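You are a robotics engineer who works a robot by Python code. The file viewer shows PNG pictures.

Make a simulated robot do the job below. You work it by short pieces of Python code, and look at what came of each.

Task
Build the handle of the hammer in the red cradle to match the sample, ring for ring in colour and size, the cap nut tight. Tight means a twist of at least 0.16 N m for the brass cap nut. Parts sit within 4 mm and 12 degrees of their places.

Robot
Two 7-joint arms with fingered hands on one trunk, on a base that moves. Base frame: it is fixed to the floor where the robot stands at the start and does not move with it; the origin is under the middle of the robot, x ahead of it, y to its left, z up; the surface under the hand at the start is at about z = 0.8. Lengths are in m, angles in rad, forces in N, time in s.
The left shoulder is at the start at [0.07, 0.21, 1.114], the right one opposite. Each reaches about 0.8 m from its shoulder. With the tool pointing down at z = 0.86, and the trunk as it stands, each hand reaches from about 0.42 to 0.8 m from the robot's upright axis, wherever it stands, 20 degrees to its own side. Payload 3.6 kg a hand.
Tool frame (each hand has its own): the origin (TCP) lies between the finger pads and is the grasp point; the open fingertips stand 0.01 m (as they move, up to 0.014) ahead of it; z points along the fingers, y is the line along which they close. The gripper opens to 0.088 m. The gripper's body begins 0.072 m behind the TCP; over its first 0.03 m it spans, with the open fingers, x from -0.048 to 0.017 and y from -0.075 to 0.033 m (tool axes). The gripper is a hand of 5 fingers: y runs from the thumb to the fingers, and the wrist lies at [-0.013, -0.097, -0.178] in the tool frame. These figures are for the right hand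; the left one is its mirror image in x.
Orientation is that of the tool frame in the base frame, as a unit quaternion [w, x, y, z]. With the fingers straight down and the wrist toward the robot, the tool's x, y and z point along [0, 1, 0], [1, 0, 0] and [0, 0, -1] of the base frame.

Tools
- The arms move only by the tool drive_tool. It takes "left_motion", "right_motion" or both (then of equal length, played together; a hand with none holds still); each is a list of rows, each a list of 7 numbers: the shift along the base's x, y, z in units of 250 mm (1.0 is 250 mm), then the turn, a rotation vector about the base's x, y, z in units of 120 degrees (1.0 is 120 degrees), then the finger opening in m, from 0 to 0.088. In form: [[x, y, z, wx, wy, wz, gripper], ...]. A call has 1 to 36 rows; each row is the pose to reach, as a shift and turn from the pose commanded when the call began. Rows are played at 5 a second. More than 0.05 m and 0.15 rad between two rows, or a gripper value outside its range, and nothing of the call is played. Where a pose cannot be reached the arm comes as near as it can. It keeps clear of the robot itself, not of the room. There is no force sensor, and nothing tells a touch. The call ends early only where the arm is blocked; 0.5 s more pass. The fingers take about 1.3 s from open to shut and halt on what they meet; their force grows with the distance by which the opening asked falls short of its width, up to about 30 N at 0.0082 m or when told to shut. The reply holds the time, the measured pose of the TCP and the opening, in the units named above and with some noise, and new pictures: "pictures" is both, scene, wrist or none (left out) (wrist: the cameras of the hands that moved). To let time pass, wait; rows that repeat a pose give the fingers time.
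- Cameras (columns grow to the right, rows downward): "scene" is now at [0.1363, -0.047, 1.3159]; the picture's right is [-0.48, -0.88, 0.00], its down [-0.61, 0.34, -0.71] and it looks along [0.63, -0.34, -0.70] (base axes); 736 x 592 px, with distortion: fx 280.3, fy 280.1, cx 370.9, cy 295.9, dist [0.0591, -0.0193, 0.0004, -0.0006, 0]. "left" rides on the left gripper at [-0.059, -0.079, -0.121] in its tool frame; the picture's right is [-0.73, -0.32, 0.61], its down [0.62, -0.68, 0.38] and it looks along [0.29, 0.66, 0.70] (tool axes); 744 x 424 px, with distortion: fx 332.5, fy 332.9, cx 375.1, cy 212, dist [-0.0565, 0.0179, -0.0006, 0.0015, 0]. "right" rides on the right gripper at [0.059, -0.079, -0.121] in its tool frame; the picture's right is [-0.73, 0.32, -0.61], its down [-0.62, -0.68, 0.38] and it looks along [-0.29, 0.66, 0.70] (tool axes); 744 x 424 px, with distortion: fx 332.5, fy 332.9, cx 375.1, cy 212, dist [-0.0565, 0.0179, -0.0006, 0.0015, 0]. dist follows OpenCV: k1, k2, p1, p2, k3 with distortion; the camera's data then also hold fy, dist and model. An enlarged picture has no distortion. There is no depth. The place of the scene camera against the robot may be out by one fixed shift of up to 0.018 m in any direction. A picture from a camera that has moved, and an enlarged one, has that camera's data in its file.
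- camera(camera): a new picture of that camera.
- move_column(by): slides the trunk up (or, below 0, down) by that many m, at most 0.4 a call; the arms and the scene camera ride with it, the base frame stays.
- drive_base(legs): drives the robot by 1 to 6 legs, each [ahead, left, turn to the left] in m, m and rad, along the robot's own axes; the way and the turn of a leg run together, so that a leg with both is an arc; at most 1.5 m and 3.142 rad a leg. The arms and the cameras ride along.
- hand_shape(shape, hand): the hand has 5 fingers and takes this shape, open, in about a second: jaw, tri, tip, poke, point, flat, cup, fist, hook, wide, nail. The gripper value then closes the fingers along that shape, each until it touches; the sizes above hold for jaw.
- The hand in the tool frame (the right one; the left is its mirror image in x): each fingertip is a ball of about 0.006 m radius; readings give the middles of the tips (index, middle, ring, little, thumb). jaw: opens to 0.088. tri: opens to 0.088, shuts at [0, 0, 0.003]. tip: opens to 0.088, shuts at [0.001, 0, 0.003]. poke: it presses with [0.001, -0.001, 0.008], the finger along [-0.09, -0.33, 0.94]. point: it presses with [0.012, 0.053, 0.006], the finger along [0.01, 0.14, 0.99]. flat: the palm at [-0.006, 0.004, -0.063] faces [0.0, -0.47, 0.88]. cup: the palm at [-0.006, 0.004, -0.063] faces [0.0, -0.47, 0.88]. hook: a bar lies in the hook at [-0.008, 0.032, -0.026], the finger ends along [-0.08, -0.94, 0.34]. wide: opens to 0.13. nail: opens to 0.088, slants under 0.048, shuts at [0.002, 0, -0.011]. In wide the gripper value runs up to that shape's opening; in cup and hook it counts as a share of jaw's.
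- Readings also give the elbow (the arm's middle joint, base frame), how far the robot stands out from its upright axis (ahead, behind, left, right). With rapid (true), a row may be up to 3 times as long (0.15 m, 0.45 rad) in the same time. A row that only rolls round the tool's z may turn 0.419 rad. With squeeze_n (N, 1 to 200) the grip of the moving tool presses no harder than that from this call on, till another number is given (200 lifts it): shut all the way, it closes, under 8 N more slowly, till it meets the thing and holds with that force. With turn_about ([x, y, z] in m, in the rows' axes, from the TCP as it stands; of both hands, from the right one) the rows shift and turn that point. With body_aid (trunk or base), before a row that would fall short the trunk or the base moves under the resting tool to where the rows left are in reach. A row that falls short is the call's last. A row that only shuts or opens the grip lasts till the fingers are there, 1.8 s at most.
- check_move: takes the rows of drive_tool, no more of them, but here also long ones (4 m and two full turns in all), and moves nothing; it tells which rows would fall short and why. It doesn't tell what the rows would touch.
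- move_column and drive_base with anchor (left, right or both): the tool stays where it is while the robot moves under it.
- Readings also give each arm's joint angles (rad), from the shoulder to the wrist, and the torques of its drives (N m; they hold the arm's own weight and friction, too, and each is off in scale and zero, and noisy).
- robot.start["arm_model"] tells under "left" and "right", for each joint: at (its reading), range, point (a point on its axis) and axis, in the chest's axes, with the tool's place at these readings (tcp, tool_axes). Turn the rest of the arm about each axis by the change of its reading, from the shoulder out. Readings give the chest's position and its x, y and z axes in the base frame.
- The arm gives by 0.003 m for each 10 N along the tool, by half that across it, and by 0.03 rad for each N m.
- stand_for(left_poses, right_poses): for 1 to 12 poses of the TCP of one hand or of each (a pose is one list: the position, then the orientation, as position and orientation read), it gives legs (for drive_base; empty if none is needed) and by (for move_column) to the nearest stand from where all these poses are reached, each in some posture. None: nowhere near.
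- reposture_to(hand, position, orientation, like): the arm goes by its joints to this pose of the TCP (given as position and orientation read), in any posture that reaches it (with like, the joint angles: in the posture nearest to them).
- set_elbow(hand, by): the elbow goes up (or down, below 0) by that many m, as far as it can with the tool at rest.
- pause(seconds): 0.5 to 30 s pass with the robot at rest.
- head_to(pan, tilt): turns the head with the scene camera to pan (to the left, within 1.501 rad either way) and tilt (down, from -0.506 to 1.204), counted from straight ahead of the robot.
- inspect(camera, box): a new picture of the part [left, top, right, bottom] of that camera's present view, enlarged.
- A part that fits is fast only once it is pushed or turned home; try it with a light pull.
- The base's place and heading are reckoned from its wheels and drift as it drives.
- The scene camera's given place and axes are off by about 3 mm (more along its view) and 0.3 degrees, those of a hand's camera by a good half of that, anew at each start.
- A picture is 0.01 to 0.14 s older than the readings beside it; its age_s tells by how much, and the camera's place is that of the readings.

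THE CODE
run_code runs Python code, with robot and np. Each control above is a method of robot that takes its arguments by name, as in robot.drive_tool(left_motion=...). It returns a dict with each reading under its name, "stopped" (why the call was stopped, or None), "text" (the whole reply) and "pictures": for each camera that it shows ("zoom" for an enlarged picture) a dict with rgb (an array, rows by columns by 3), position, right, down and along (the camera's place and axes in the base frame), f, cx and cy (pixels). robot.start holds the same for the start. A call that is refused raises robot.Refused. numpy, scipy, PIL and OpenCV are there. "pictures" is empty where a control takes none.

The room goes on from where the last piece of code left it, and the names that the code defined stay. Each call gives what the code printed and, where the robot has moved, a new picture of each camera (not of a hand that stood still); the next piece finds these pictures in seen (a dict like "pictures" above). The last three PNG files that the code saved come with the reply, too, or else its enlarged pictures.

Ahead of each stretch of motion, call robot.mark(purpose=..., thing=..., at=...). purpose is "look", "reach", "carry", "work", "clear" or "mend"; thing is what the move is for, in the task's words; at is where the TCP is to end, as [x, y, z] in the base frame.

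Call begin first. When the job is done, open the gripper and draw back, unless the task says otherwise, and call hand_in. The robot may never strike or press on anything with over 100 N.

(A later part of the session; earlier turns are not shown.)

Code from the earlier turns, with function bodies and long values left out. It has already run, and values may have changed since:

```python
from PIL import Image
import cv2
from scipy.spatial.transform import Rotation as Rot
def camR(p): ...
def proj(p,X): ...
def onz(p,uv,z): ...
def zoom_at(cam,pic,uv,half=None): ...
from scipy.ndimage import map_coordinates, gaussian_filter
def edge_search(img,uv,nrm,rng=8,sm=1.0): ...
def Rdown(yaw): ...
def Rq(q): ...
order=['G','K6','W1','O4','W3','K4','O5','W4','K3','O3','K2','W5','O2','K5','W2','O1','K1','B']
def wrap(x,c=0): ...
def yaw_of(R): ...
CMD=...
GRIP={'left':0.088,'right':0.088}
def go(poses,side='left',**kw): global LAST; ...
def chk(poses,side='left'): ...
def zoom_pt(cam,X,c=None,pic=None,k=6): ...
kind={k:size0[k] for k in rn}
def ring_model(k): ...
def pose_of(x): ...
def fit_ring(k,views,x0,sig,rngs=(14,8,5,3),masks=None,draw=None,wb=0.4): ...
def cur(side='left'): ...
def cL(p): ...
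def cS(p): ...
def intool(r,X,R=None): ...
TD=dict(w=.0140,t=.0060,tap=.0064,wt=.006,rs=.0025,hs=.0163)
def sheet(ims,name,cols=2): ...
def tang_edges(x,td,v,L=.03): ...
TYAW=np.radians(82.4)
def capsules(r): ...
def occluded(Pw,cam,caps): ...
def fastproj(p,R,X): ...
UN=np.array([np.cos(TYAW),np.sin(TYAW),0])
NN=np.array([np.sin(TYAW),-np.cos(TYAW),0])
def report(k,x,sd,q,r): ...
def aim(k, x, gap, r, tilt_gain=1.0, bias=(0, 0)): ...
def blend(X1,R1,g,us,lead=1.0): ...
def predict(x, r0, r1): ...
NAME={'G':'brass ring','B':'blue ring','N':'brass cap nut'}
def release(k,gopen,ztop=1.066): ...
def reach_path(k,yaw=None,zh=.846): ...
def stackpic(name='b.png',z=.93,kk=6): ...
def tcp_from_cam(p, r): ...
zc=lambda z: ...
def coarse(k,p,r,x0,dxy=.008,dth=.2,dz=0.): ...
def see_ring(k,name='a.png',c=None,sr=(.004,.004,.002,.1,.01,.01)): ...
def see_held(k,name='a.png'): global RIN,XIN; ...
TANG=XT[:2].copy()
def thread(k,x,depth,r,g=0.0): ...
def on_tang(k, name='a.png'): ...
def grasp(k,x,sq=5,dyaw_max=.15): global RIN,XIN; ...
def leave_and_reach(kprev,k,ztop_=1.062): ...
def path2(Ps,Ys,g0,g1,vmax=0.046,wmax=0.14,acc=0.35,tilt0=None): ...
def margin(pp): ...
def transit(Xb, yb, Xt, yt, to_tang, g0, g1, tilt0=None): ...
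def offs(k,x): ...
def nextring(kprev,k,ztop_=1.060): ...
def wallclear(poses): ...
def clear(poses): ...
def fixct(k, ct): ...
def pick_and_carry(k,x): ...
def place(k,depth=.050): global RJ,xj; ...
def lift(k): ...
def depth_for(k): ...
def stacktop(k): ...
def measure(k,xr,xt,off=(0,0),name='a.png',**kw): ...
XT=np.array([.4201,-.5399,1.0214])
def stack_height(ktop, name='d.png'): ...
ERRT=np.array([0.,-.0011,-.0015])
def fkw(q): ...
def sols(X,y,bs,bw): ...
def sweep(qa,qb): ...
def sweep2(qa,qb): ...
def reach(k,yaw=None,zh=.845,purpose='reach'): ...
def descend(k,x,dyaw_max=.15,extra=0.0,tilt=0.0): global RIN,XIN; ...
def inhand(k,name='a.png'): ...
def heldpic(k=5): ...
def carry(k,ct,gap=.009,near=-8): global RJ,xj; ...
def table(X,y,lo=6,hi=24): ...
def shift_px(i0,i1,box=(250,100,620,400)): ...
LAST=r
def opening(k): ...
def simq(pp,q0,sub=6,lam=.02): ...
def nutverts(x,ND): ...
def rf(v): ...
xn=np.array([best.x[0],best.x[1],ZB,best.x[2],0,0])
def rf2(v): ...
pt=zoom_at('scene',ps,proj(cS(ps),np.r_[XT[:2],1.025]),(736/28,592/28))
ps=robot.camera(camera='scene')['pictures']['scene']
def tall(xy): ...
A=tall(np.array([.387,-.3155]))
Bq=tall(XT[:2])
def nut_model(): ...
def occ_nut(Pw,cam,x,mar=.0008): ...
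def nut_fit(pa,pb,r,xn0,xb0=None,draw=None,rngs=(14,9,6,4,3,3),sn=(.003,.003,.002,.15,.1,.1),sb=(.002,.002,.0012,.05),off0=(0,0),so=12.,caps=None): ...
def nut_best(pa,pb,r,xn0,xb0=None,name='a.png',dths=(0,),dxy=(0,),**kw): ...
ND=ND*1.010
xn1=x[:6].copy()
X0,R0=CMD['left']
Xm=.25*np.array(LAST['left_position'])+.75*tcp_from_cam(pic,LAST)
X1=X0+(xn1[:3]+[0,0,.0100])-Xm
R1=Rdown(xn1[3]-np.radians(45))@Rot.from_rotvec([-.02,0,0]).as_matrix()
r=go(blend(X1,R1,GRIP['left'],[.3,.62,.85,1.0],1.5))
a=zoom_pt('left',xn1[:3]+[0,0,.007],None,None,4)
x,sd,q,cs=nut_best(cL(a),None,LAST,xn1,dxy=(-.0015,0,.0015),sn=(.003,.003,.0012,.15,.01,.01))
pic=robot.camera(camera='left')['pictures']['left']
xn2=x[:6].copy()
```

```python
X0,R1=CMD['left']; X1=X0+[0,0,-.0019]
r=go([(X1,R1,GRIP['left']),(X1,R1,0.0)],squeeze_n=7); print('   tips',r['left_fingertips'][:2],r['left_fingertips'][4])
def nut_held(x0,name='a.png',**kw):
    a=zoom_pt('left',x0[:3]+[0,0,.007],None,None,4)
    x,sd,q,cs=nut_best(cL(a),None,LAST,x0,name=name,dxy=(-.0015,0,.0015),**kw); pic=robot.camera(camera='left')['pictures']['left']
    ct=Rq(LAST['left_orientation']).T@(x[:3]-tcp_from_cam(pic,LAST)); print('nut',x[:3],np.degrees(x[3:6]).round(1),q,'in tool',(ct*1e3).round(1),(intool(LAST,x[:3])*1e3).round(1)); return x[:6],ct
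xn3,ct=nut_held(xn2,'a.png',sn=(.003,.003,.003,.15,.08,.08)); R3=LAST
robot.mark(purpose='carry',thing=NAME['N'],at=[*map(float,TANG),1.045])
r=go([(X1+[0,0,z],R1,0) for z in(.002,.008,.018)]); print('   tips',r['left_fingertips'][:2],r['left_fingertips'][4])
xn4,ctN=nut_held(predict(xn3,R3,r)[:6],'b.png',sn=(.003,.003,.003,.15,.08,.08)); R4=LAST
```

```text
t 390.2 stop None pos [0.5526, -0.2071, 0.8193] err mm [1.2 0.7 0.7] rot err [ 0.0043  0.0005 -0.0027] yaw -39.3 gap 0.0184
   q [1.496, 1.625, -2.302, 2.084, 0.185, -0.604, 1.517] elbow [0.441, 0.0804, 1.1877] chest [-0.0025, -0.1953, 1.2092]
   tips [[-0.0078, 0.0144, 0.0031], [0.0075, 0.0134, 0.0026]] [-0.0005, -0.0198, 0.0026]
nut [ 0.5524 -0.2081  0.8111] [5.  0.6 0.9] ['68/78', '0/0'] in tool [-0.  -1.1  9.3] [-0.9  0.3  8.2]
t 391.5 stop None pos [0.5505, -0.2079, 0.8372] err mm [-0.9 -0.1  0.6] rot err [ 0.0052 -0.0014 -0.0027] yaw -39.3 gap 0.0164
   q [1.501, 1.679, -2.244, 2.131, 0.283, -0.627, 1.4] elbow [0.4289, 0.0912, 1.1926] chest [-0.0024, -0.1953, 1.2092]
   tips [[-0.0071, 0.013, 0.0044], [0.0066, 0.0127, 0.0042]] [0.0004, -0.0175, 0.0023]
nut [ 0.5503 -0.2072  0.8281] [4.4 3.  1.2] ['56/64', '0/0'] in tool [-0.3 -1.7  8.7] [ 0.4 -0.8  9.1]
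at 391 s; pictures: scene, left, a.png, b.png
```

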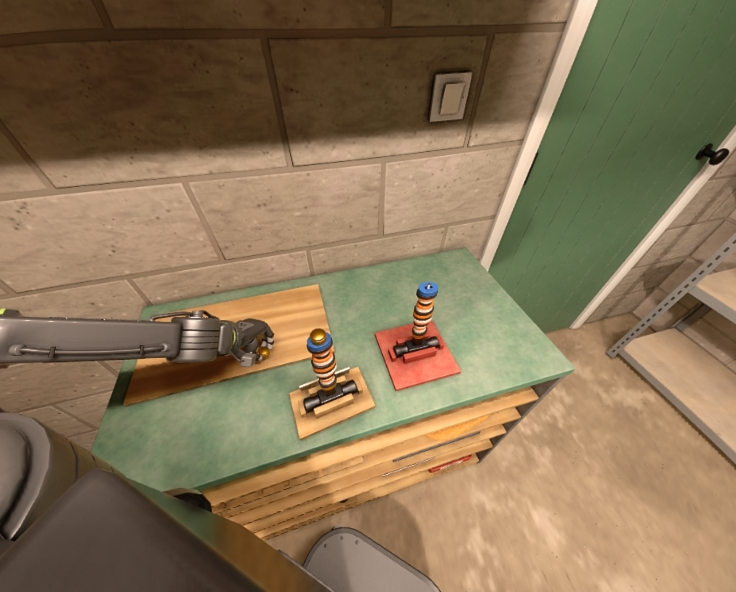

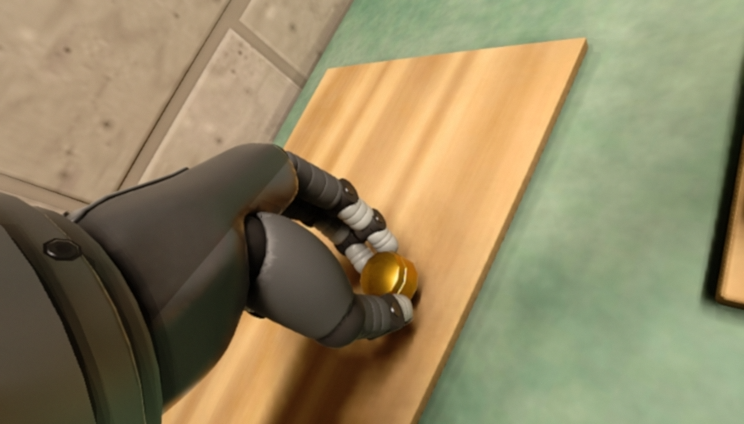

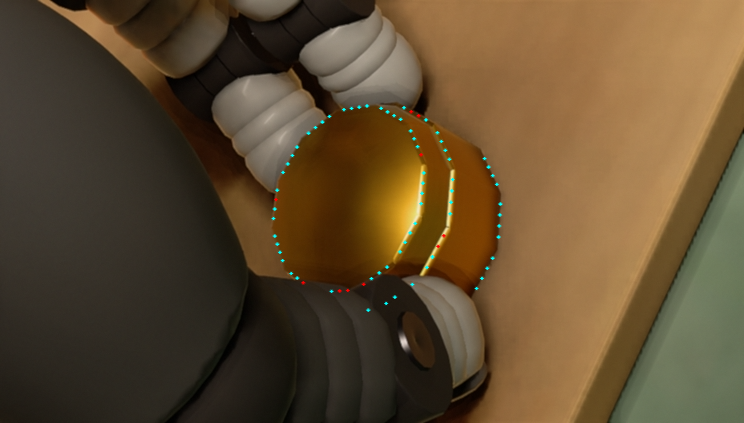

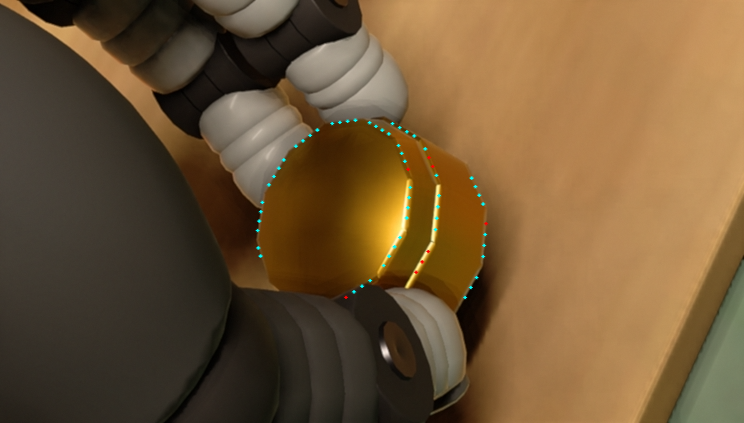

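```python
X0,y0=cur(); R0=CMD['left'][1]
# level the nut on the way
Rl=Rot.from_rotvec([-xn4[4]*.7,-xn4[5]*.7,0]).as_matrix()@R0; T=Rdown(y0).T@Rl; print('tool tilt',Rot.from_matrix(T).as_rotvec())
y1=np.radians(8); X1=XT+[0,0,TD['hs']+.011]-Rdown(y1)@T@ctN-ERRT; print(X1)
pp=transit(X0,y0,X1,y1,True,0,0); n=len(pp); T0=Rot.from_matrix(Rdown(y0).T@R0).as_rotvec(); T1=Rot.from_matrix(T).as_rotvec()
pp=[(X,R@Rot.from_rotvec(T0+(T1-T0)*min(1,(i+1)/5)).as_matrix(),0) for i,(X,R,g_) in enumerate(pp)]
ext=[(X1-[0,0,.016],pp[-1][1],0)]+[(X1-[0,0,.016],Rot.from_rotvec([0,0,-np.radians(d)]).as_matrix()@pp[-1][1],0) for d in range(15,186,15)]
Q=simq(pp+ext,LAST['left_joint angles'])
for p,q in zip(pp+ext,Q): print('  ',p[0].round(3),int(np.degrees(wrap(yaw_of(p[1]),-1.))),q.round(2))
print(chk(pp+ext))
```

```text
tool tilt [-0.0542 -0.0187 -0.0002]
[ 0.4212 -0.5382  1.059 ]
transit 15 (0.05, 0, 0) margin 0.10 arm clear 0.090 hand clear [0.039 0.053]
   [ 0.551 -0.208  0.844] -39 [ 1.5   1.7  -2.23  2.15  0.31 -0.63  1.37]
   [ 0.552 -0.213  0.865] -38 [ 1.52  1.74 -2.16  2.19  0.4  -0.67  1.28]
   [ 0.554 -0.228  0.897] -37 [ 1.55  1.75 -2.08  2.25  0.52 -0.77  1.22]
   [ 0.555 -0.252  0.932] -34 [ 1.6   1.7  -2.    2.29  0.63 -0.92  1.23]
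   [ 0.555 -0.281  0.964] -30 [ 1.66  1.61 -1.93  2.31  0.7  -1.07  1.3 ]
   [ 0.552 -0.313  0.994] -27 [ 1.71  1.49 -1.88  2.3   0.78 -1.23  1.39]
   [ 0.546 -0.346  1.021] -22 [ 1.8   1.34 -1.88  2.27  0.85 -1.37  1.51]
   [ 0.537 -0.38   1.045] -18 [ 2.08  1.13 -2.13  2.21  0.98 -1.4   1.7 ]
   [ 0.523 -0.415  1.067] -13 [ 2.21  0.91 -2.23  2.12  1.12 -1.4   1.86]
   [ 0.505 -0.45   1.084] -8 [ 2.27  0.7  -2.27  2.02  1.28 -1.4   1.99]
   [ 0.482 -0.484  1.097] -2 [ 2.3   0.5  -2.29  1.9   1.44 -1.4   2.1 ]
   [ 0.453 -0.516  1.1  ] 3 [ 2.31  0.3  -2.31  1.78  1.6  -1.4   2.19]
   [ 0.427 -0.535  1.086] 7 [ 2.28  0.17 -2.33  1.71  1.69 -1.4   2.27]
   [ 0.421 -0.538  1.066] 8 [ 2.24  0.15 -2.33  1.7   1.66 -1.4   2.33]
   [ 0.421 -0.538  1.059] 8 [ 2.22  0.15 -2.33  1.71  1.65 -1.4   2.34]
   [ 0.421 -0.538  1.043] 8 [ 2.18  0.15 -2.32  1.71  1.61 -1.4   2.37]
   [ 0.421 -0.538  1.043] -6 [ 2.12  0.3  -2.21  1.83  1.38 -1.4   2.22]
   [ 0.421 -0.538  1.043] -21 [ 2.01  0.46 -2.07  1.93  1.17 -1.4   2.  ]
   [ 0.421 -0.538  1.043] -36 [ 1.82  0.62 -1.84  1.99  1.   -1.4   1.69]
   [ 0.421 -0.538  1.043] -51 [ 1.53  0.73 -1.5   2.02  0.9  -1.39  1.3 ]
   [ 0.421 -0.538  1.043] -66 [ 1.23  0.75 -1.13  2.    0.9  -1.38  0.87]
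   [ 0.421 -0.538  1.043] -81 [ 1.06  0.71 -0.9   1.95  1.   -1.36  0.47]
   [ 0.421 -0.538  1.043] -96 [ 1.01  0.69 -0.81  1.87  1.18 -1.34  0.11]
   [ 0.421 -0.538  1.043] -111 [ 1.04  0.67 -0.81  1.75  1.38 -1.34 -0.22]
   [ 0.421 -0.538  1.043] -126 [ 1.13  0.66 -0.9   1.62  1.6  -1.36 -0.54]
   [ 0.421 -0.538  1.043] -141 [ 1.28  0.65 -1.1   1.47  1.84 -1.38 -0.85]
   [ 0.421 -0.538  1.043] -156 [ 1.51  0.61 -1.44  1.31  2.15 -1.4  -1.2 ]
   [ 0.421 -0.538  1.043] -171 [ 1.81  0.47 -2.01  1.15  2.62 -1.41 -1.66]
every row is in reach
at 391 s; pictures: scene
```

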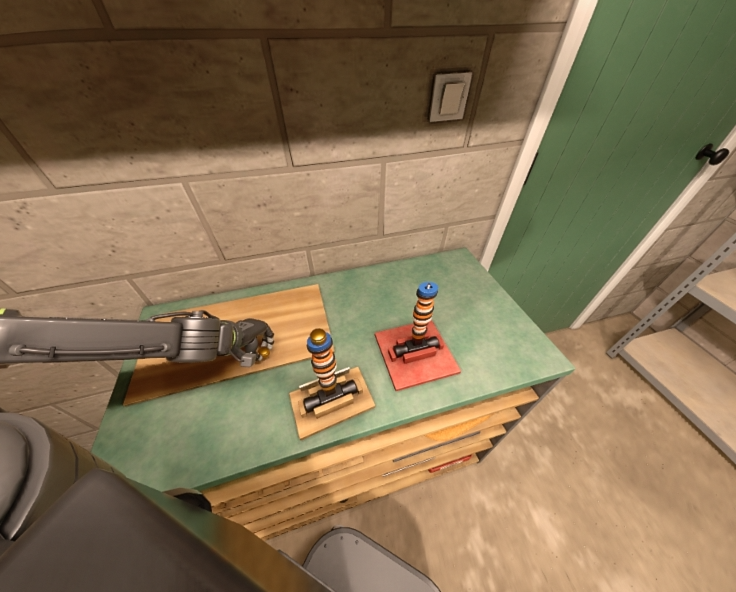

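```python
y1=np.radians(5); X1=XT+[0,0,TD['hs']+.011]-Rdown(y1)@T@ctN-ERRT; Xb=X0; Xt=X1
Ps=[Xb,Xb+[0,0,.09],np.r_[Xb[:2]*.6+Xt[:2]*.4+[.08,-.01],Xb[2]+.16],np.r_[Xt[:2]+[.12,.05],Xt[2]+.05],Xt+[0,0,.06],Xt+[0,0,.025],Xt]
pp=path2(Ps,y0+(y1-y0)*np.array([0,0,-.1,.2,.85,1,1]),0,0)
pp=[(X,R@Rot.from_rotvec(T0+(T1-T0)*min(1,(i+1)/5)).as_matrix(),0) for i,(X,R,g_) in enumerate(pp)]
cs=clear([p for p in pp if np.linalg.norm(p[0][:2]-Xt[:2])>.02]); c=chk(pp); print(len(pp),cs,margin(pp),c)
if cs[0]>.035 and c.startswith('every'):
    r=go(pp); print('   tips',r['left_fingertips'][:2],r['left_fingertips'][4])
    def nut_measure(xn0,xb0,off=(0,0),name='a.png',dxy=(0,),**kw):
        Xc=np.r_[xb0[:2],(xn0[2]+.012+xb0[2]-.008)/2]
        a=zoom_pt('left',Xc,None,None,4); ps=robot.camera(camera='scene')['pictures']['scene']; b=zoom_at('scene',ps,proj(cS(ps),Xc),(736/28,592/28))
        x,sd,q,cs=nut_best(cL(a),cS(b),LAST,xn0,xb0,name=name,off0=off,dxy=dxy,**kw); d=x[:3]-x[6:9]
        print('nut-B: long %.2f narrow %.2f mm, over B %.2f mm; nut yaw %.1f tilt'%(d@UN*1e3,d@NN*1e3,d[2]*1e3,np.degrees(x[3])),np.degrees(x[4:6]).round(1),'sd',(sd*1e3).round(2),q)
        print('   B',x[6:9],'yaw %.1f'%np.degrees(x[9]),'scene off',x[10:].round(1),'nut in tool',(intool(LAST,x[:3])*1e3).round(1)); return x,a,b
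    xp=predict(xn4,R4,r)[:6]; xp[:3]=np.array(r['left_position'])+Rq(r['left_orientation'])@ctN
    xm,a,b=nut_measure(xp,np.r_[XT[:2],1.0286,TYAW],dxy=(-.0015,0,.0015)); RM=r
```

```text
15 [0.03  0.044] (np.float64(0.10965701917760207), np.float64(0.08225658592769512)) every row is in reach
at 391 s; pictures: scene
```

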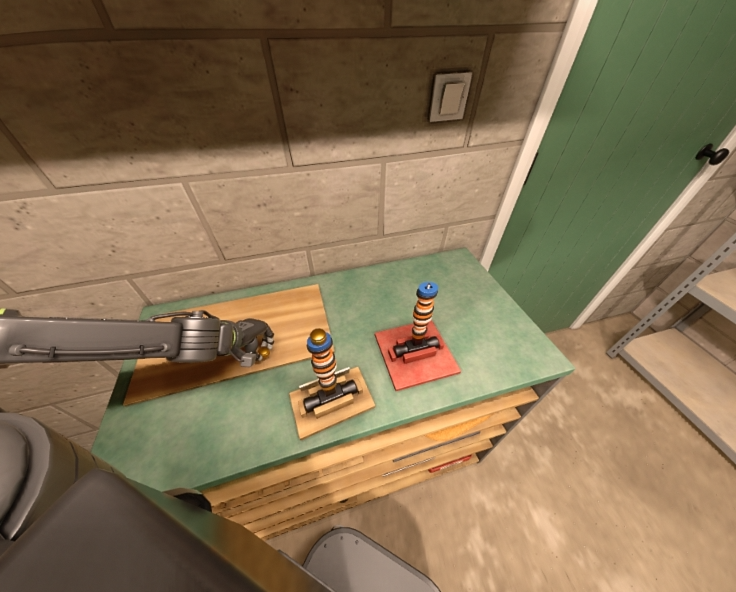

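```python
Ps=[Xb,Xb+[.01,0,.10],np.r_[Xb[:2]*.6+Xt[:2]*.4+[.12,.0],Xb[2]+.21],np.r_[Xt[:2]+[.13,.05],Xt[2]+.06],Xt+[0,0,.06],Xt+[0,0,.025],Xt]
pp=path2(Ps,y0+(y1-y0)*np.array([0,0,-.1,.2,.85,1,1]),0,0)
pp=[(X,R@Rot.from_rotvec(T0+(T1-T0)*min(1,(i+1)/5)).as_matrix(),0) for i,(X,R,g_) in enumerate(pp)]
cs=clear([p for p in pp if np.linalg.norm(p[0][:2]-Xt[:2])>.02]); c=chk(pp); print(len(pp),cs,margin(pp),c)
def nut_measure(xn0,xb0,off=(0,0),name='a.png',dxy=(0,),**kw):
    Xc=np.r_[xb0[:2],(xn0[2]+.012+xb0[2]-.008)/2]
    a=zoom_pt('left',Xc,None,None,4); ps=robot.camera(camera='scene')['pictures']['scene']; b=zoom_at('scene',ps,proj(cS(ps),Xc),(736/28,592/28))
    x,sd,q,cs=nut_best(cL(a),cS(b),LAST,xn0,xb0,name=name,off0=off,dxy=dxy,**kw); d=x[:3]-x[6:9]
    print('nut-B: long %.2f narrow %.2f mm, over B %.2f mm; nut yaw %.1f tilt'%(d@UN*1e3,d@NN*1e3,d[2]*1e3,np.degrees(x[3])),np.degrees(x[4:6]).round(1),'sd',(sd*1e3).round(2),q)
    print('   B',x[6:9],'yaw %.1f'%np.degrees(x[9]),'scene off',x[10:].round(1),'nut in tool',(intool(LAST,x[:3])*1e3).round(1)); return x,a,b
# stud against the blue ring, from the unobstructed scene picture
P=cS(pt); xB,e=fit_ring('B',[P],[*XT[:2],1.0286,TYAW,0,0],[.004,.004,.0002,.05,.005,.005],rngs=(14,8,5,3)); print('B',xB,np.degrees(xB[3]),e)
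for uv,z in (((384,222),1.0377),((377,287),1.0277)): s=onz(P,uv,z); print('stud-B long %.2f narrow %.2f'%((s-xB[:3])@UN*1e3,(s-xB[:3])@NN*1e3))
if cs[0]>.035 and c.startswith('every'):
    r=go(pp); print('   tips',r['left_fingertips'][:2],r['left_fingertips'][4])
    xp=predict(xn4,R4,r)[:6]; xp[:3]=np.array(r['left_position'])+Rq(r['left_orientation'])@ctN
    xm,a,b=nut_measure(xp,np.r_[XT[:2],1.0286,TYAW],dxy=(-.0015,0,.0015)); RM=r
```

```text
15 [0.053 0.046] (np.float64(0.10982670324851185), np.float64(0.10857252182018563)) every row is in reach
B [ 0.4195 -0.5399  1.0286  1.4277 -0.0012  0.0003] 81.80181383818248 [0.62]
stud-B long 0.10 narrow 0.34
stud-B long 0.42 narrow -1.72
t 395.8 stop None pos [0.4206, -0.5396, 1.0576] err mm [-0.7 -1.4 -1.4] rot err [-0.0008  0.0012  0.0031] yaw 5.2 gap 0.0171
   q [2.22, 0.18, -2.314, 1.738, 1.604, -1.391, 2.32] elbow [0.3926, -0.2869, 1.3776] chest [-0.0028, -0.1991, 1.2095]
   tips [[-0.0074, 0.0131, 0.0032], [0.0069, 0.0117, 0.0031]] [0.0004, -0.0175, 0.0023]
nut-B: long 0.69 narrow 1.04 mm, over B 22.41 mm; nut yaw 47.5 tilt [ 0.1 -0.8] sd [0.17 0.12 0.21] ['52/61', '55/64', '62/78', '58/85']
   B [ 0.4194 -0.5394  1.028 ] yaw 82.2 scene off [ 4.3 -4.4] nut in tool [ 0.9 -0.4  7.1]
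at 396 s; pictures: scene, left, a.png
```

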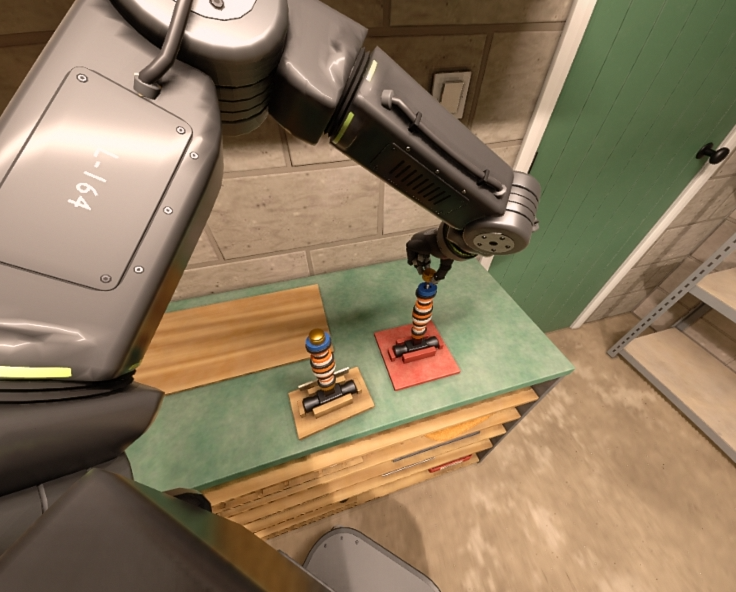

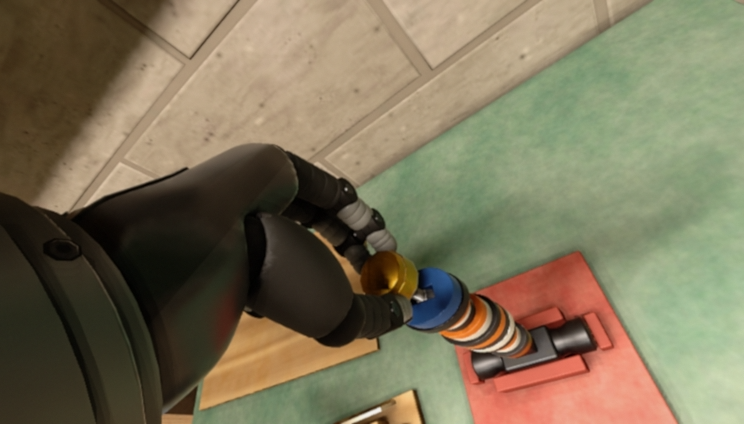

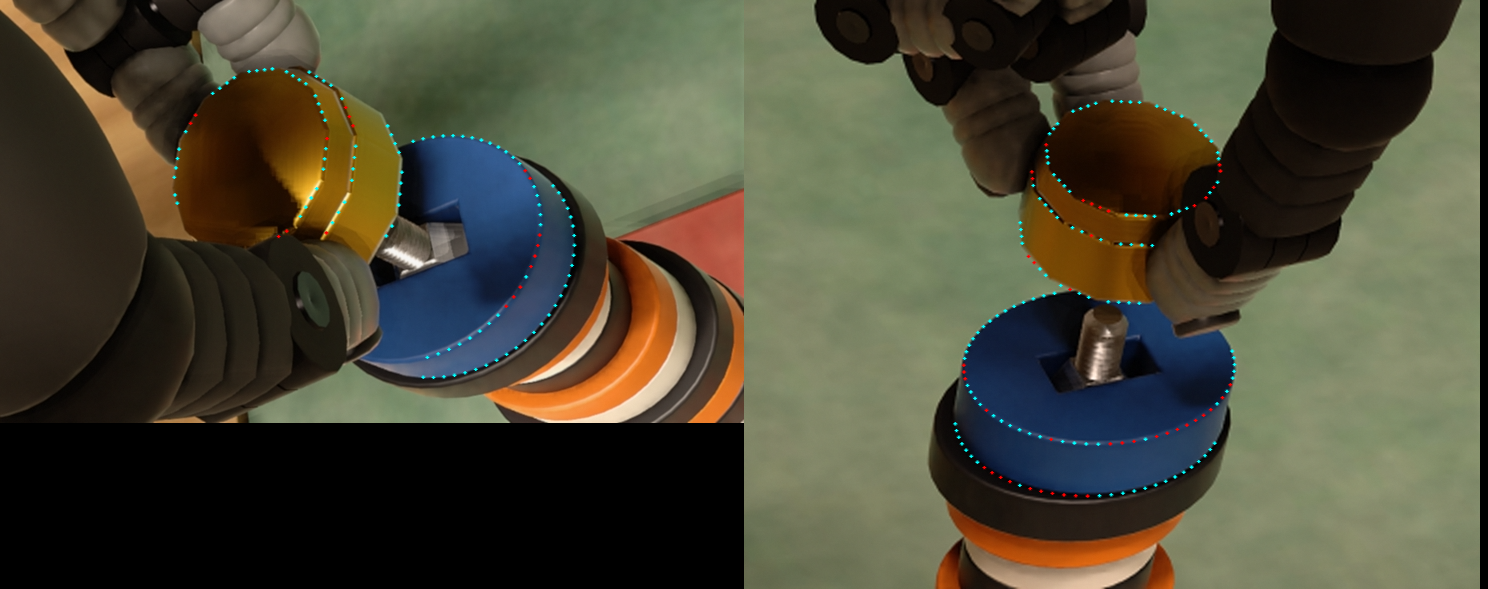

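```python
SB=.0001*UN+.0003*NN
def nut_aim(x,over):
    return CMD['left'][0]+(x[6:9]+SB+[0,0,over]-x[:3])
R1=CMD['left'][1]; X1=nut_aim(xm,.0108)
r=go(blend(X1,R1,0,[.45,.85,1],1.3))
xm,a,b=nut_measure(predict(xm,RM,r)[:6],xm[6:10],xm[10:],dxy=(-.001,0,.001),sb=(.0015,.0015,.0008,.03)); RM=r
print(r['left_joint torques'])
```

```text
t 396.8 stop None pos [0.4207, -0.5388, 1.0488] err mm [ 0.2 -0.1  1.5] rot err [-0.0008  0.0012  0.0031] yaw 5.2 gap 0.0171
   q [2.208, 0.164, -2.335, 1.744, 1.597, -1.368, 2.344] elbow [0.3902, -0.2924, 1.374] chest [-0.0033, -0.198, 1.211]
nut-B: long 0.99 narrow 0.31 mm, over B 11.85 mm; nut yaw 46.2 tilt [ 0.3 -0.8] sd [0.19 0.13 0.22] ['46/62', '49/58', '66/79', '60/71']
   B [ 0.4198 -0.5397  1.0288] yaw 81.6 scene off [3.9 0.4] nut in tool [ 0.3 -0.9  8.1]
[15.47, 0.48, 4.55, -2.21, 0.0, -0.34, -0.3]
at 397 s; pictures: scene, left, a.png
```

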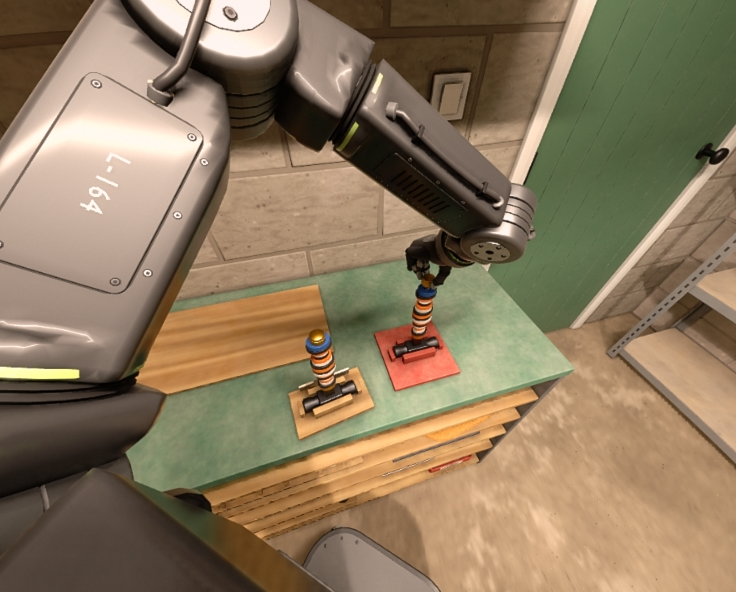

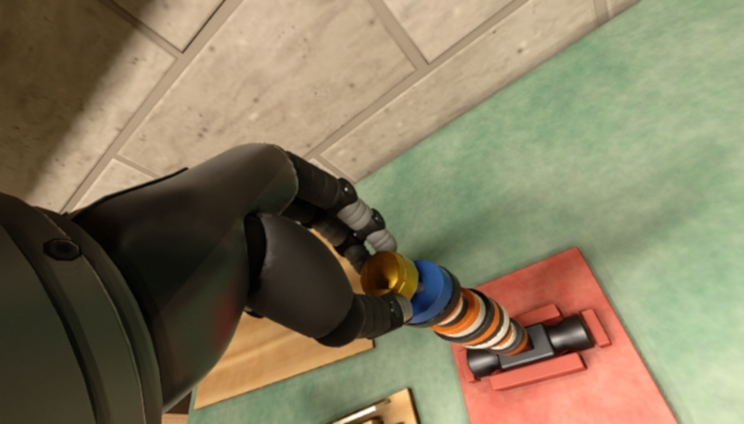

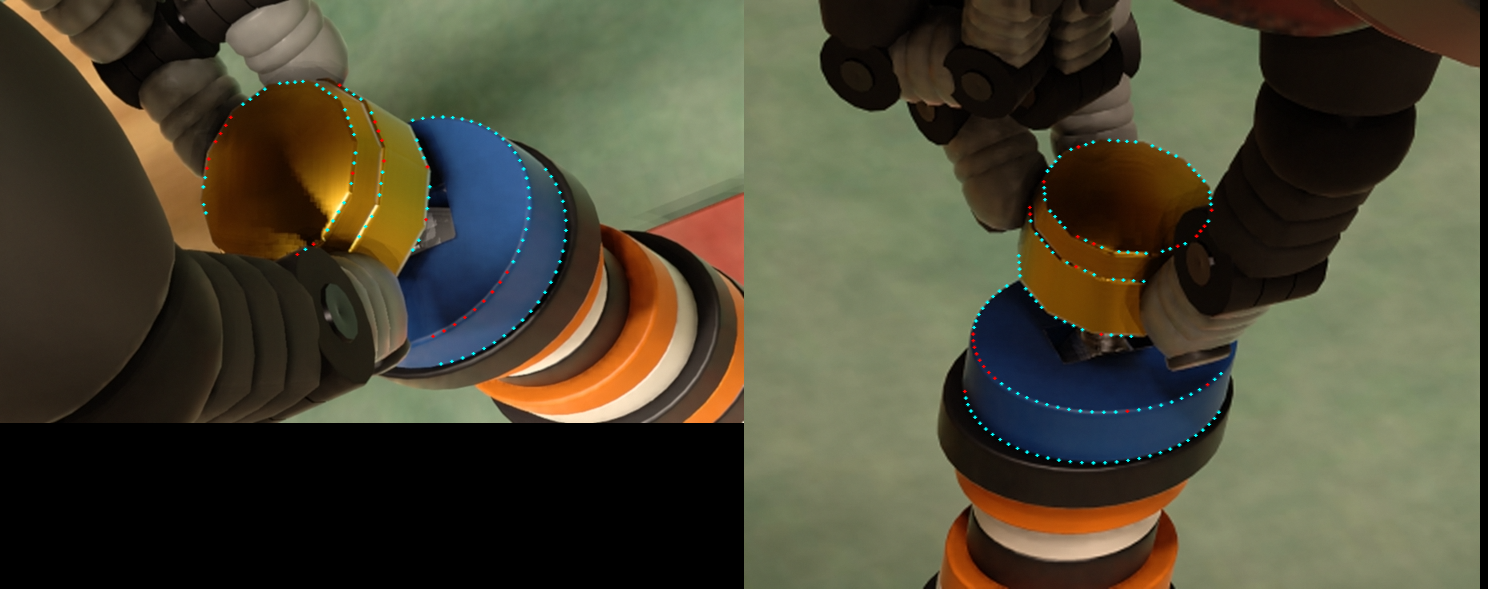

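```python
X0=CMD['left'][0].copy(); X1=nut_aim(xm,.0058)
r=go([(np.r_[X1[:2],X0[2]-.0012],R1,0),(np.r_[X1[:2],X0[2]-.003],R1,0),(np.r_[X1[:2],X0[2]-.0047],R1,0),(X1,R1,0)])
xm,a,b=nut_measure(predict(xm,RM,r)[:6],xm[6:10],xm[10:],dxy=(-.001,0,.001),sb=(.0015,.0015,.0008,.03)); RM=r
print(r['left_joint torques'],r['left_fingertips'][:2],r['left_fingertips'][4])
```

```text
t 397.9 stop None pos [0.4199, -0.5381, 1.0419] err mm [-0.4  1.5  0.6] rot err [-0.0008  0.0012  0.0031] yaw 5.2 gap 0.0168
   q [2.194, 0.161, -2.339, 1.742, 1.588, -1.363, 2.354] elbow [0.3882, -0.2964, 1.3746] chest [-0.0033, -0.1982, 1.211]
nut-B: long 0.10 narrow -0.15 mm, over B 4.95 mm; nut yaw 47.4 tilt [0.4 0.7] sd [0.18 0.13 0.2 ] ['61/71', '47/52', '62/72', '53/58']
   B [ 0.4208 -0.5395  1.0292] yaw 81.7 scene off [5.8 6.6] nut in tool [-1.2  0.2  7.8]
[16.49, 1.14, 4.88, -2.25, -0.02, -0.42, -0.36] [[-0.0083, 0.0142, 0.0033], [0.0078, 0.0129, 0.0037]] [0.0004, -0.0175, 0.0023]
at 398 s; pictures: scene, left, a.png
```

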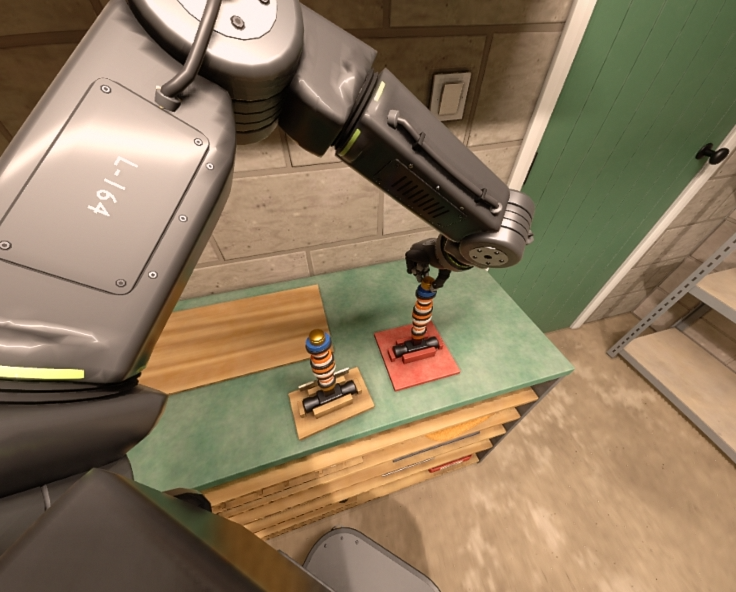

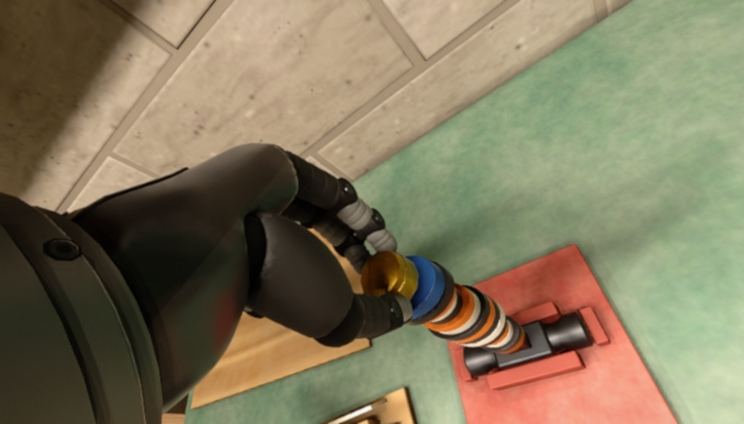

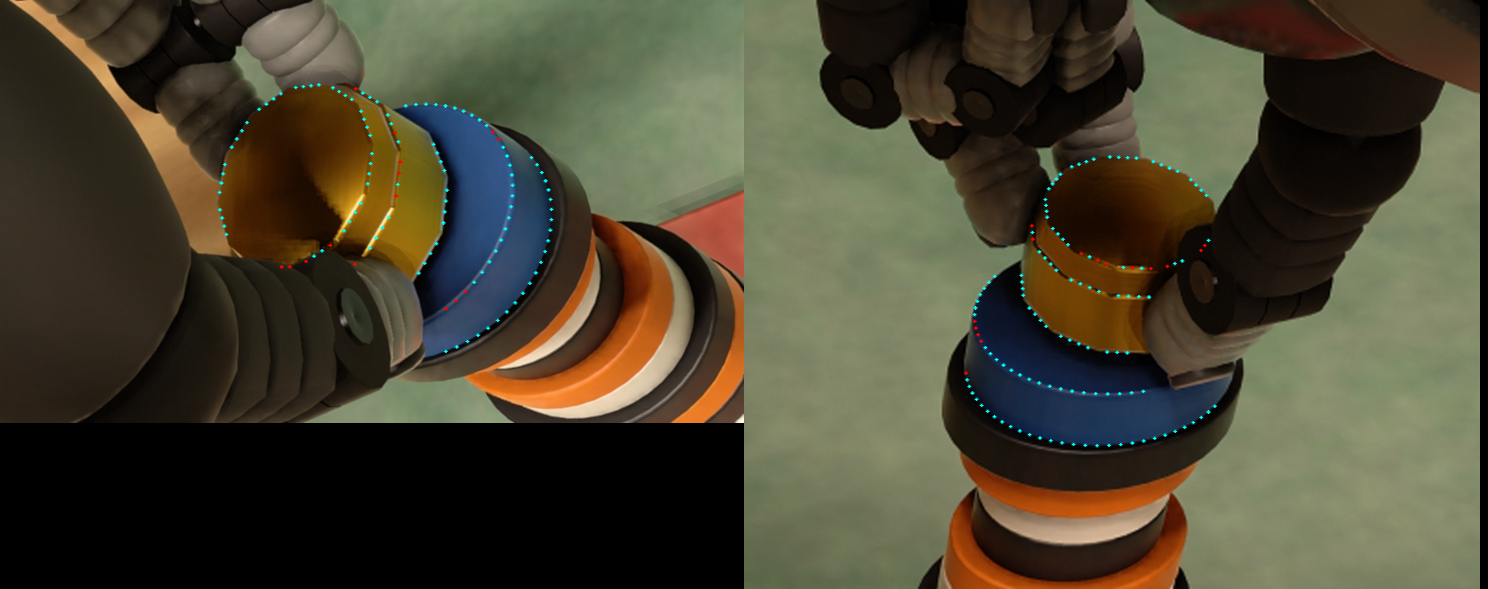

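```python
X0=CMD['left'][0].copy(); h0=heldpic()
r=go([(X0-[0,0,.0014],R1,0),(X0-[0,0,.0026],R1,0)])
xm,a,b=nut_measure(predict(xm,RM,r)[:6],xm[6:10],xm[10:],dxy=(-.001,0,.001),sb=(.0015,.0015,.0008,.03)); RM=r
print(r['left_joint torques'],r['left_fingertips'][:2],r['left_fingertips'][4])
h1=heldpic(); d=np.clip(128+3*(h1.astype(int)-h0),0,255).astype(np.uint8); Image.fromarray(np.hstack([h1,d])).save('b.png')
```

```text
t 398.9 stop None pos [0.4205, -0.5391, 1.0401] err mm [0.2 0.5 1.4] rot err [-0.002  -0.0003  0.0003] yaw 5.1 gap 0.0176
   q [2.189, 0.159, -2.34, 1.742, 1.583, -1.361, 2.36] elbow [0.3927, -0.2958, 1.3693] chest [-0.0037, -0.1975, 1.2111]
nut-B: long -0.00 narrow -0.03 mm, over B 4.83 mm; nut yaw 47.1 tilt [0.1 0.7] sd [0.19 0.13 0.21] ['53/60', '43/52', '58/67', '58/63']
   B [ 0.4188 -0.5401  1.0285] yaw 81.8 scene off [-4.7 -3.8] nut in tool [-0.7 -2.2  6.7]
[14.0, -0.07, 4.52, -1.58, 0.26, 0.13, -0.33] [[-0.0071, 0.0128, 0.003], [0.008, 0.0124, 0.0026]] [-0.0001, -0.0169, 0.0016]
at 399 s; pictures: scene, a.png, b.png
```

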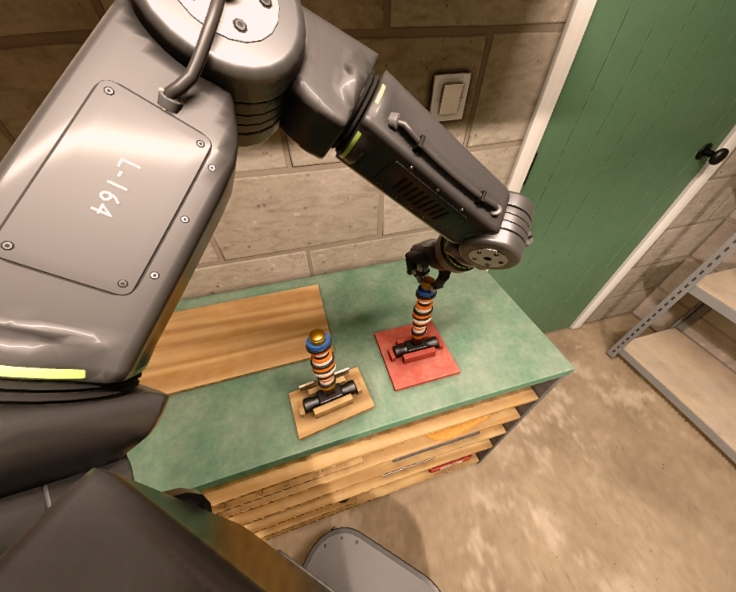

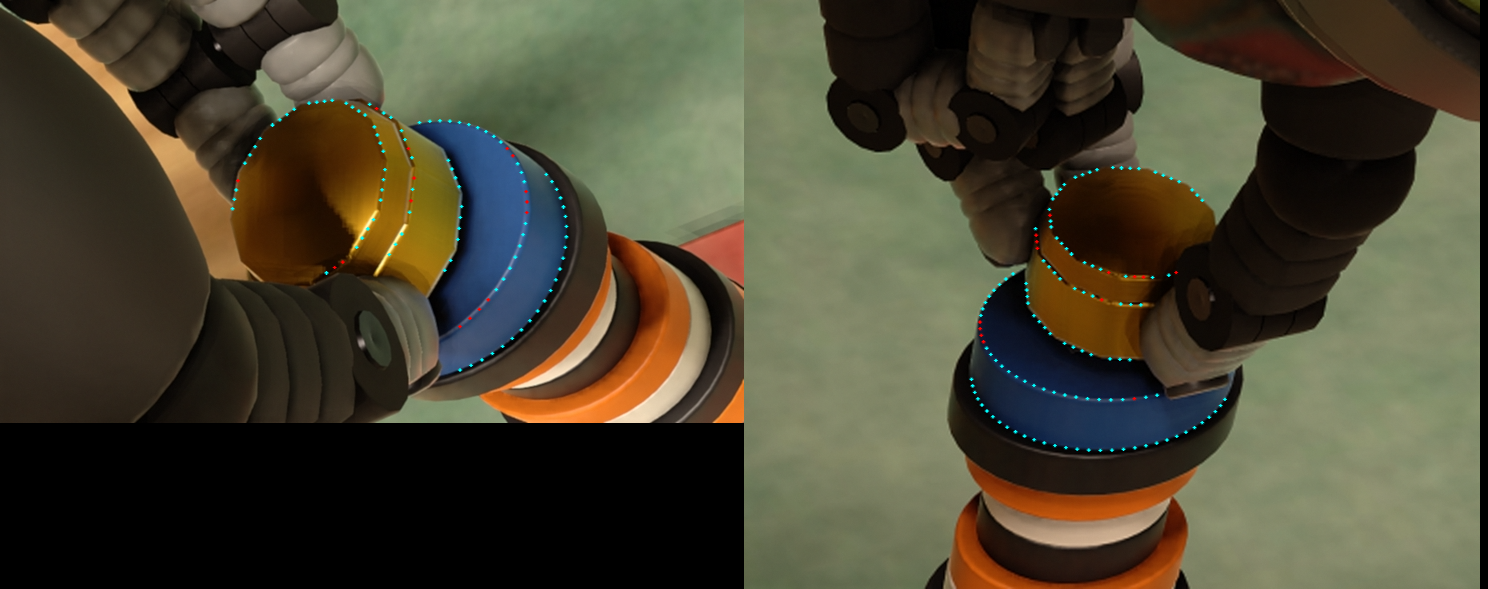

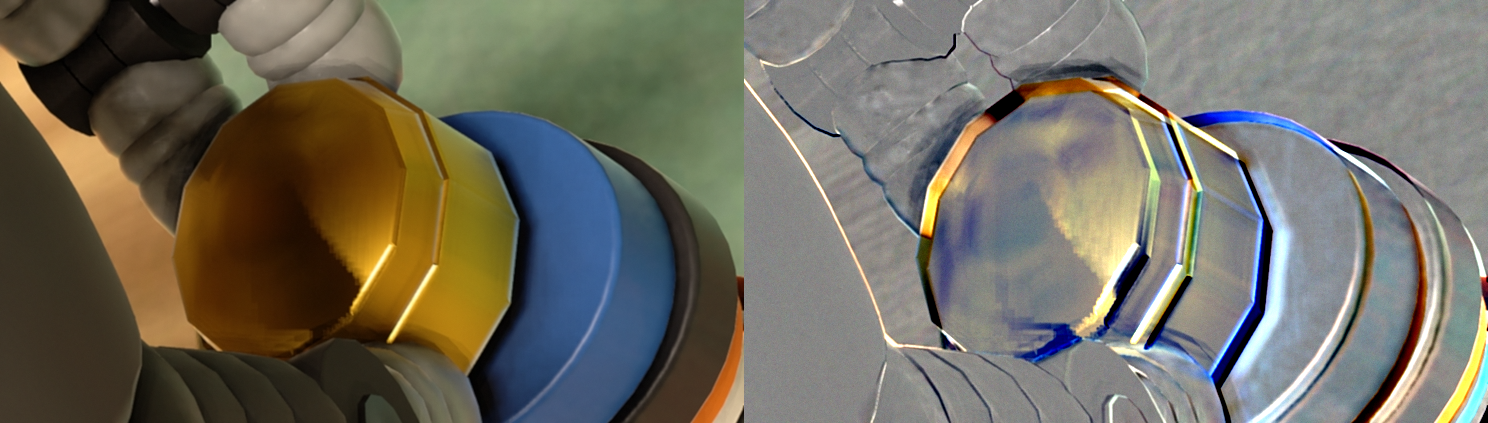

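```python
CN=np.array([-.0003,-.0013,.0025])   # nut axis in the tool
def axis_shift(y):  # where the stud lies in commanded coordinates, by hand heading
    return np.r_[np.interp(np.degrees(y),[-100,-10],[.4187,.4200]),np.interp(np.degrees(y),[-100,-10],[-.5420,-.5399])]
def stroke(ddeg,dz,g,w=.14,cn=None,blend_to=True):
    cn=CN if cn is None else cn
    X0,R0=CMD['left']; y0=wrap(yaw_of(R0),-1.2); A0=X0+R0@cn; L=abs(np.radians(ddeg))/w; ta=min(2.,L/2); T=L+ta; n=int(np.ceil(T)); tk=np.arange(1,n+1)*T/n
    us=np.where(tk<ta,tk**2/(2*ta),np.where(tk>T-ta,L-(T-tk)**2/(2*ta),ta/2+tk-ta))/L; out=[]
    for u in us:
        R=Rot.from_rotvec([0,0,np.radians(ddeg)*u]).as_matrix()@R0; y=y0+np.radians(ddeg)*u
        fade=min(1,abs(ddeg)*u/90) if blend_to else 0
        A=np.r_[axis_shift(y)+(A0[:2]-axis_shift(y0))*(1-fade),A0[2]+dz*u]; out.append((A-R@cn,R,g))
    return out
print(CMD['left'][0]+CMD['left'][1]@CN)
ps=robot.camera(camera='scene')['pictures']['scene']; CR0=zoom_at('scene',ps,proj(cS(ps),np.r_[XT[:2],.83]),(736/12,592/12))
pp=stroke(-100,-.0003,0); print(len(pp),chk(pp+stroke(-160,0,0)[-8:]))
robot.mark(purpose='work',thing=NAME['N'],at=[*map(float,XT[:2]),1.037])
r=go(pp,squeeze_n=10)
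xp=xm[:6].copy(); xp[3]-=np.radians(100); xp[2]-=.0005; xp[4:6]=0
xm,a,b=nut_measure(xp,xm[6:10],(0,0),dxy=(-.0015,0,.0015),dths=(-.17,0,.17),sb=(.002,.002,.0008,.03)); RM=r
print(r['left_joint torques'],r['left_fingertips'][:2],r['left_fingertips'][4])
```

```text
[ 0.4192 -0.54    1.0361]
15 every row is in reach
t 402.5 stop None pos [0.4202, -0.5418, 1.0407] err mm [1.2 1.3 2.3] rot err [-0.0028 -0.0029  0.0012] yaw -94.9 gap 0.0168
   q [2.014, 0.764, -2.14, 1.878, 1.585, -0.56, 0.356] elbow [0.4913, -0.1602, 1.3023] chest [-0.0027, -0.1971, 1.211]
nut-B: long -0.13 narrow -0.13 mm, over B 5.20 mm; nut yaw -51.1 tilt [ 0.3 -0.3] sd [0.22 0.28 0.34] ['63/69', '45/57', '73/82', '57/68']
   B [ 0.4182 -0.5408  1.0283] yaw 81.7 scene off [-8.4  2.1] nut in tool [-2.1 -1.1  7.2]
[13.09, -2.15, 6.62, 0.03, 0.6, 0.46, -0.36] [[-0.0071, 0.0128, 0.003], [0.0065, 0.0105, 0.0025]] [-0.0001, -0.0177, 0.0013]
at 403 s; pictures: scene, left, a.png
```

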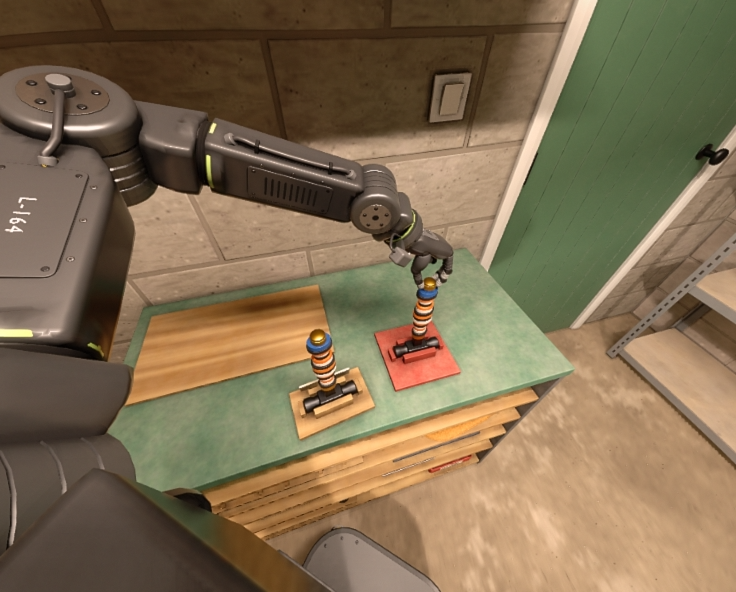

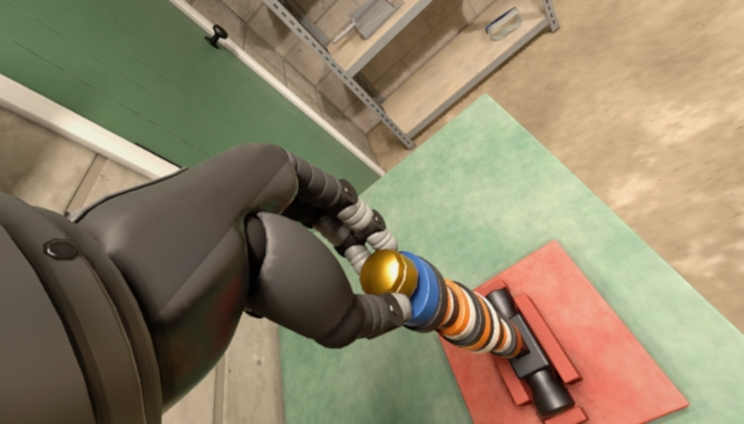

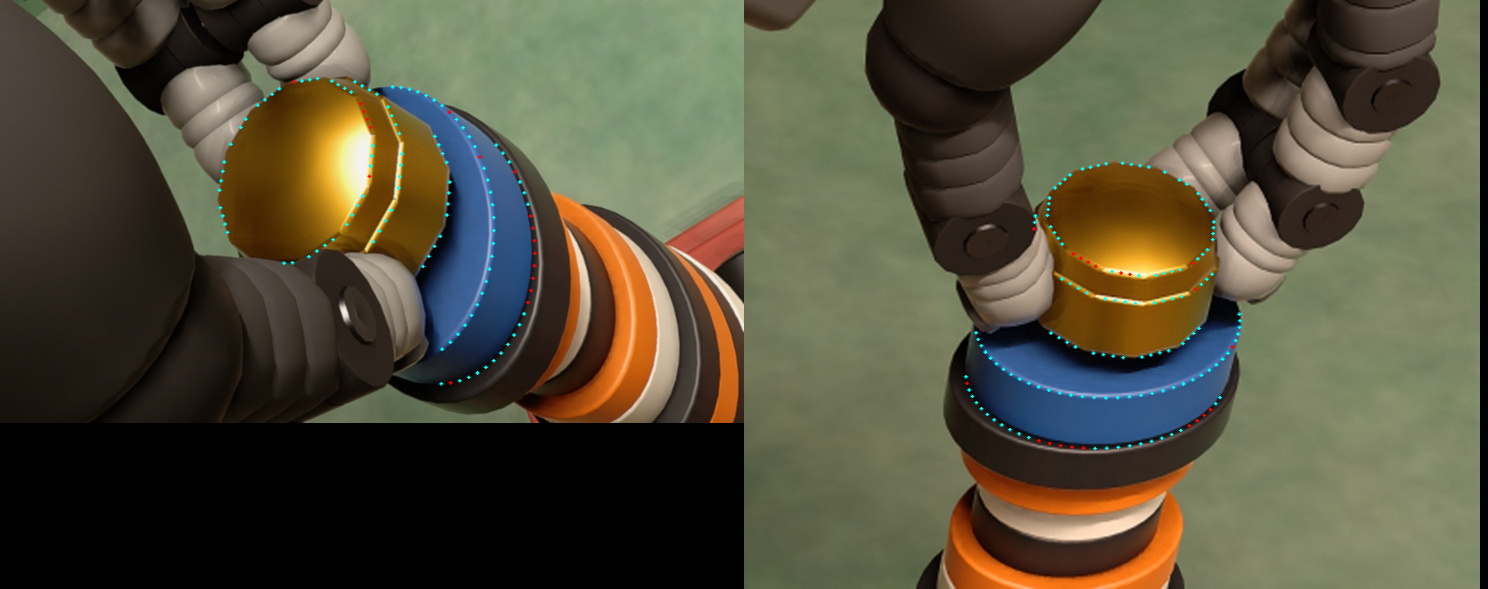

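```python
def nut_height(name='b.png',yaw0=None,over0=None):
    # scene camera only; the nut is taken to be on the stud's axis
    global XBS
    ps=robot.camera(camera='scene')['pictures']['scene']; b=zoom_at('scene',ps,proj(cS(ps),np.r_[XT[:2],1.032]),(736/32,592/32)); P=cS(b); best=None
    y0=xm[3] if yaw0 is None else yaw0; o0=xm[2]-xm[8] if over0 is None else over0
    for dth in (-.17,0,.17):
        for dz in (-.001,0,.001):
            dr=[]; o=nut_fit(None,P,LAST,np.r_[XT[:2],1.0286+o0+dz,y0+dth,0,0],np.r_[XT[:2],1.0286,TYAW],draw=dr,sn=(1e-5,1e-5,.002,.15,.001,.001),sb=(1e-5,1e-5,1e-5,.03),so=20.,rngs=(16,10,6,4,3,3))
            if best is None or o[3]>best[0][3]: best=(o,dr)
    x=best[0][0]; print('scene: nut over B %.2f mm, nut yaw %.1f (mod 30: %.1f), B yaw %.1f'%((x[2]-x[8])*1e3,np.degrees(x[3]),np.degrees(x[3])%30,np.degrees(x[9])),best[0][2],x[10:].round(1)); Image.fromarray(best[1][0]).save(name); return x
xh=nut_height()
def cradle(name='c.png'):
    ps=robot.camera(camera='scene')['pictures']['scene']; c1=zoom_at('scene',ps,proj(cS(ps),np.r_[XT[:2],.83]),(736/12,592/12))
    Image.fromarray(np.hstack([c1['rgb'],(c1['rgb']//2+CR0['rgb']//2)])).save(name); return c1
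cradle();
```

```text
scene: nut over B 4.50 mm, nut yaw -53.6 (mod 30: 6.4), B yaw 82.7 ['63/76', '61/66'] [8.5 9.3]
at 403 s; pictures: b.png, c.png
```

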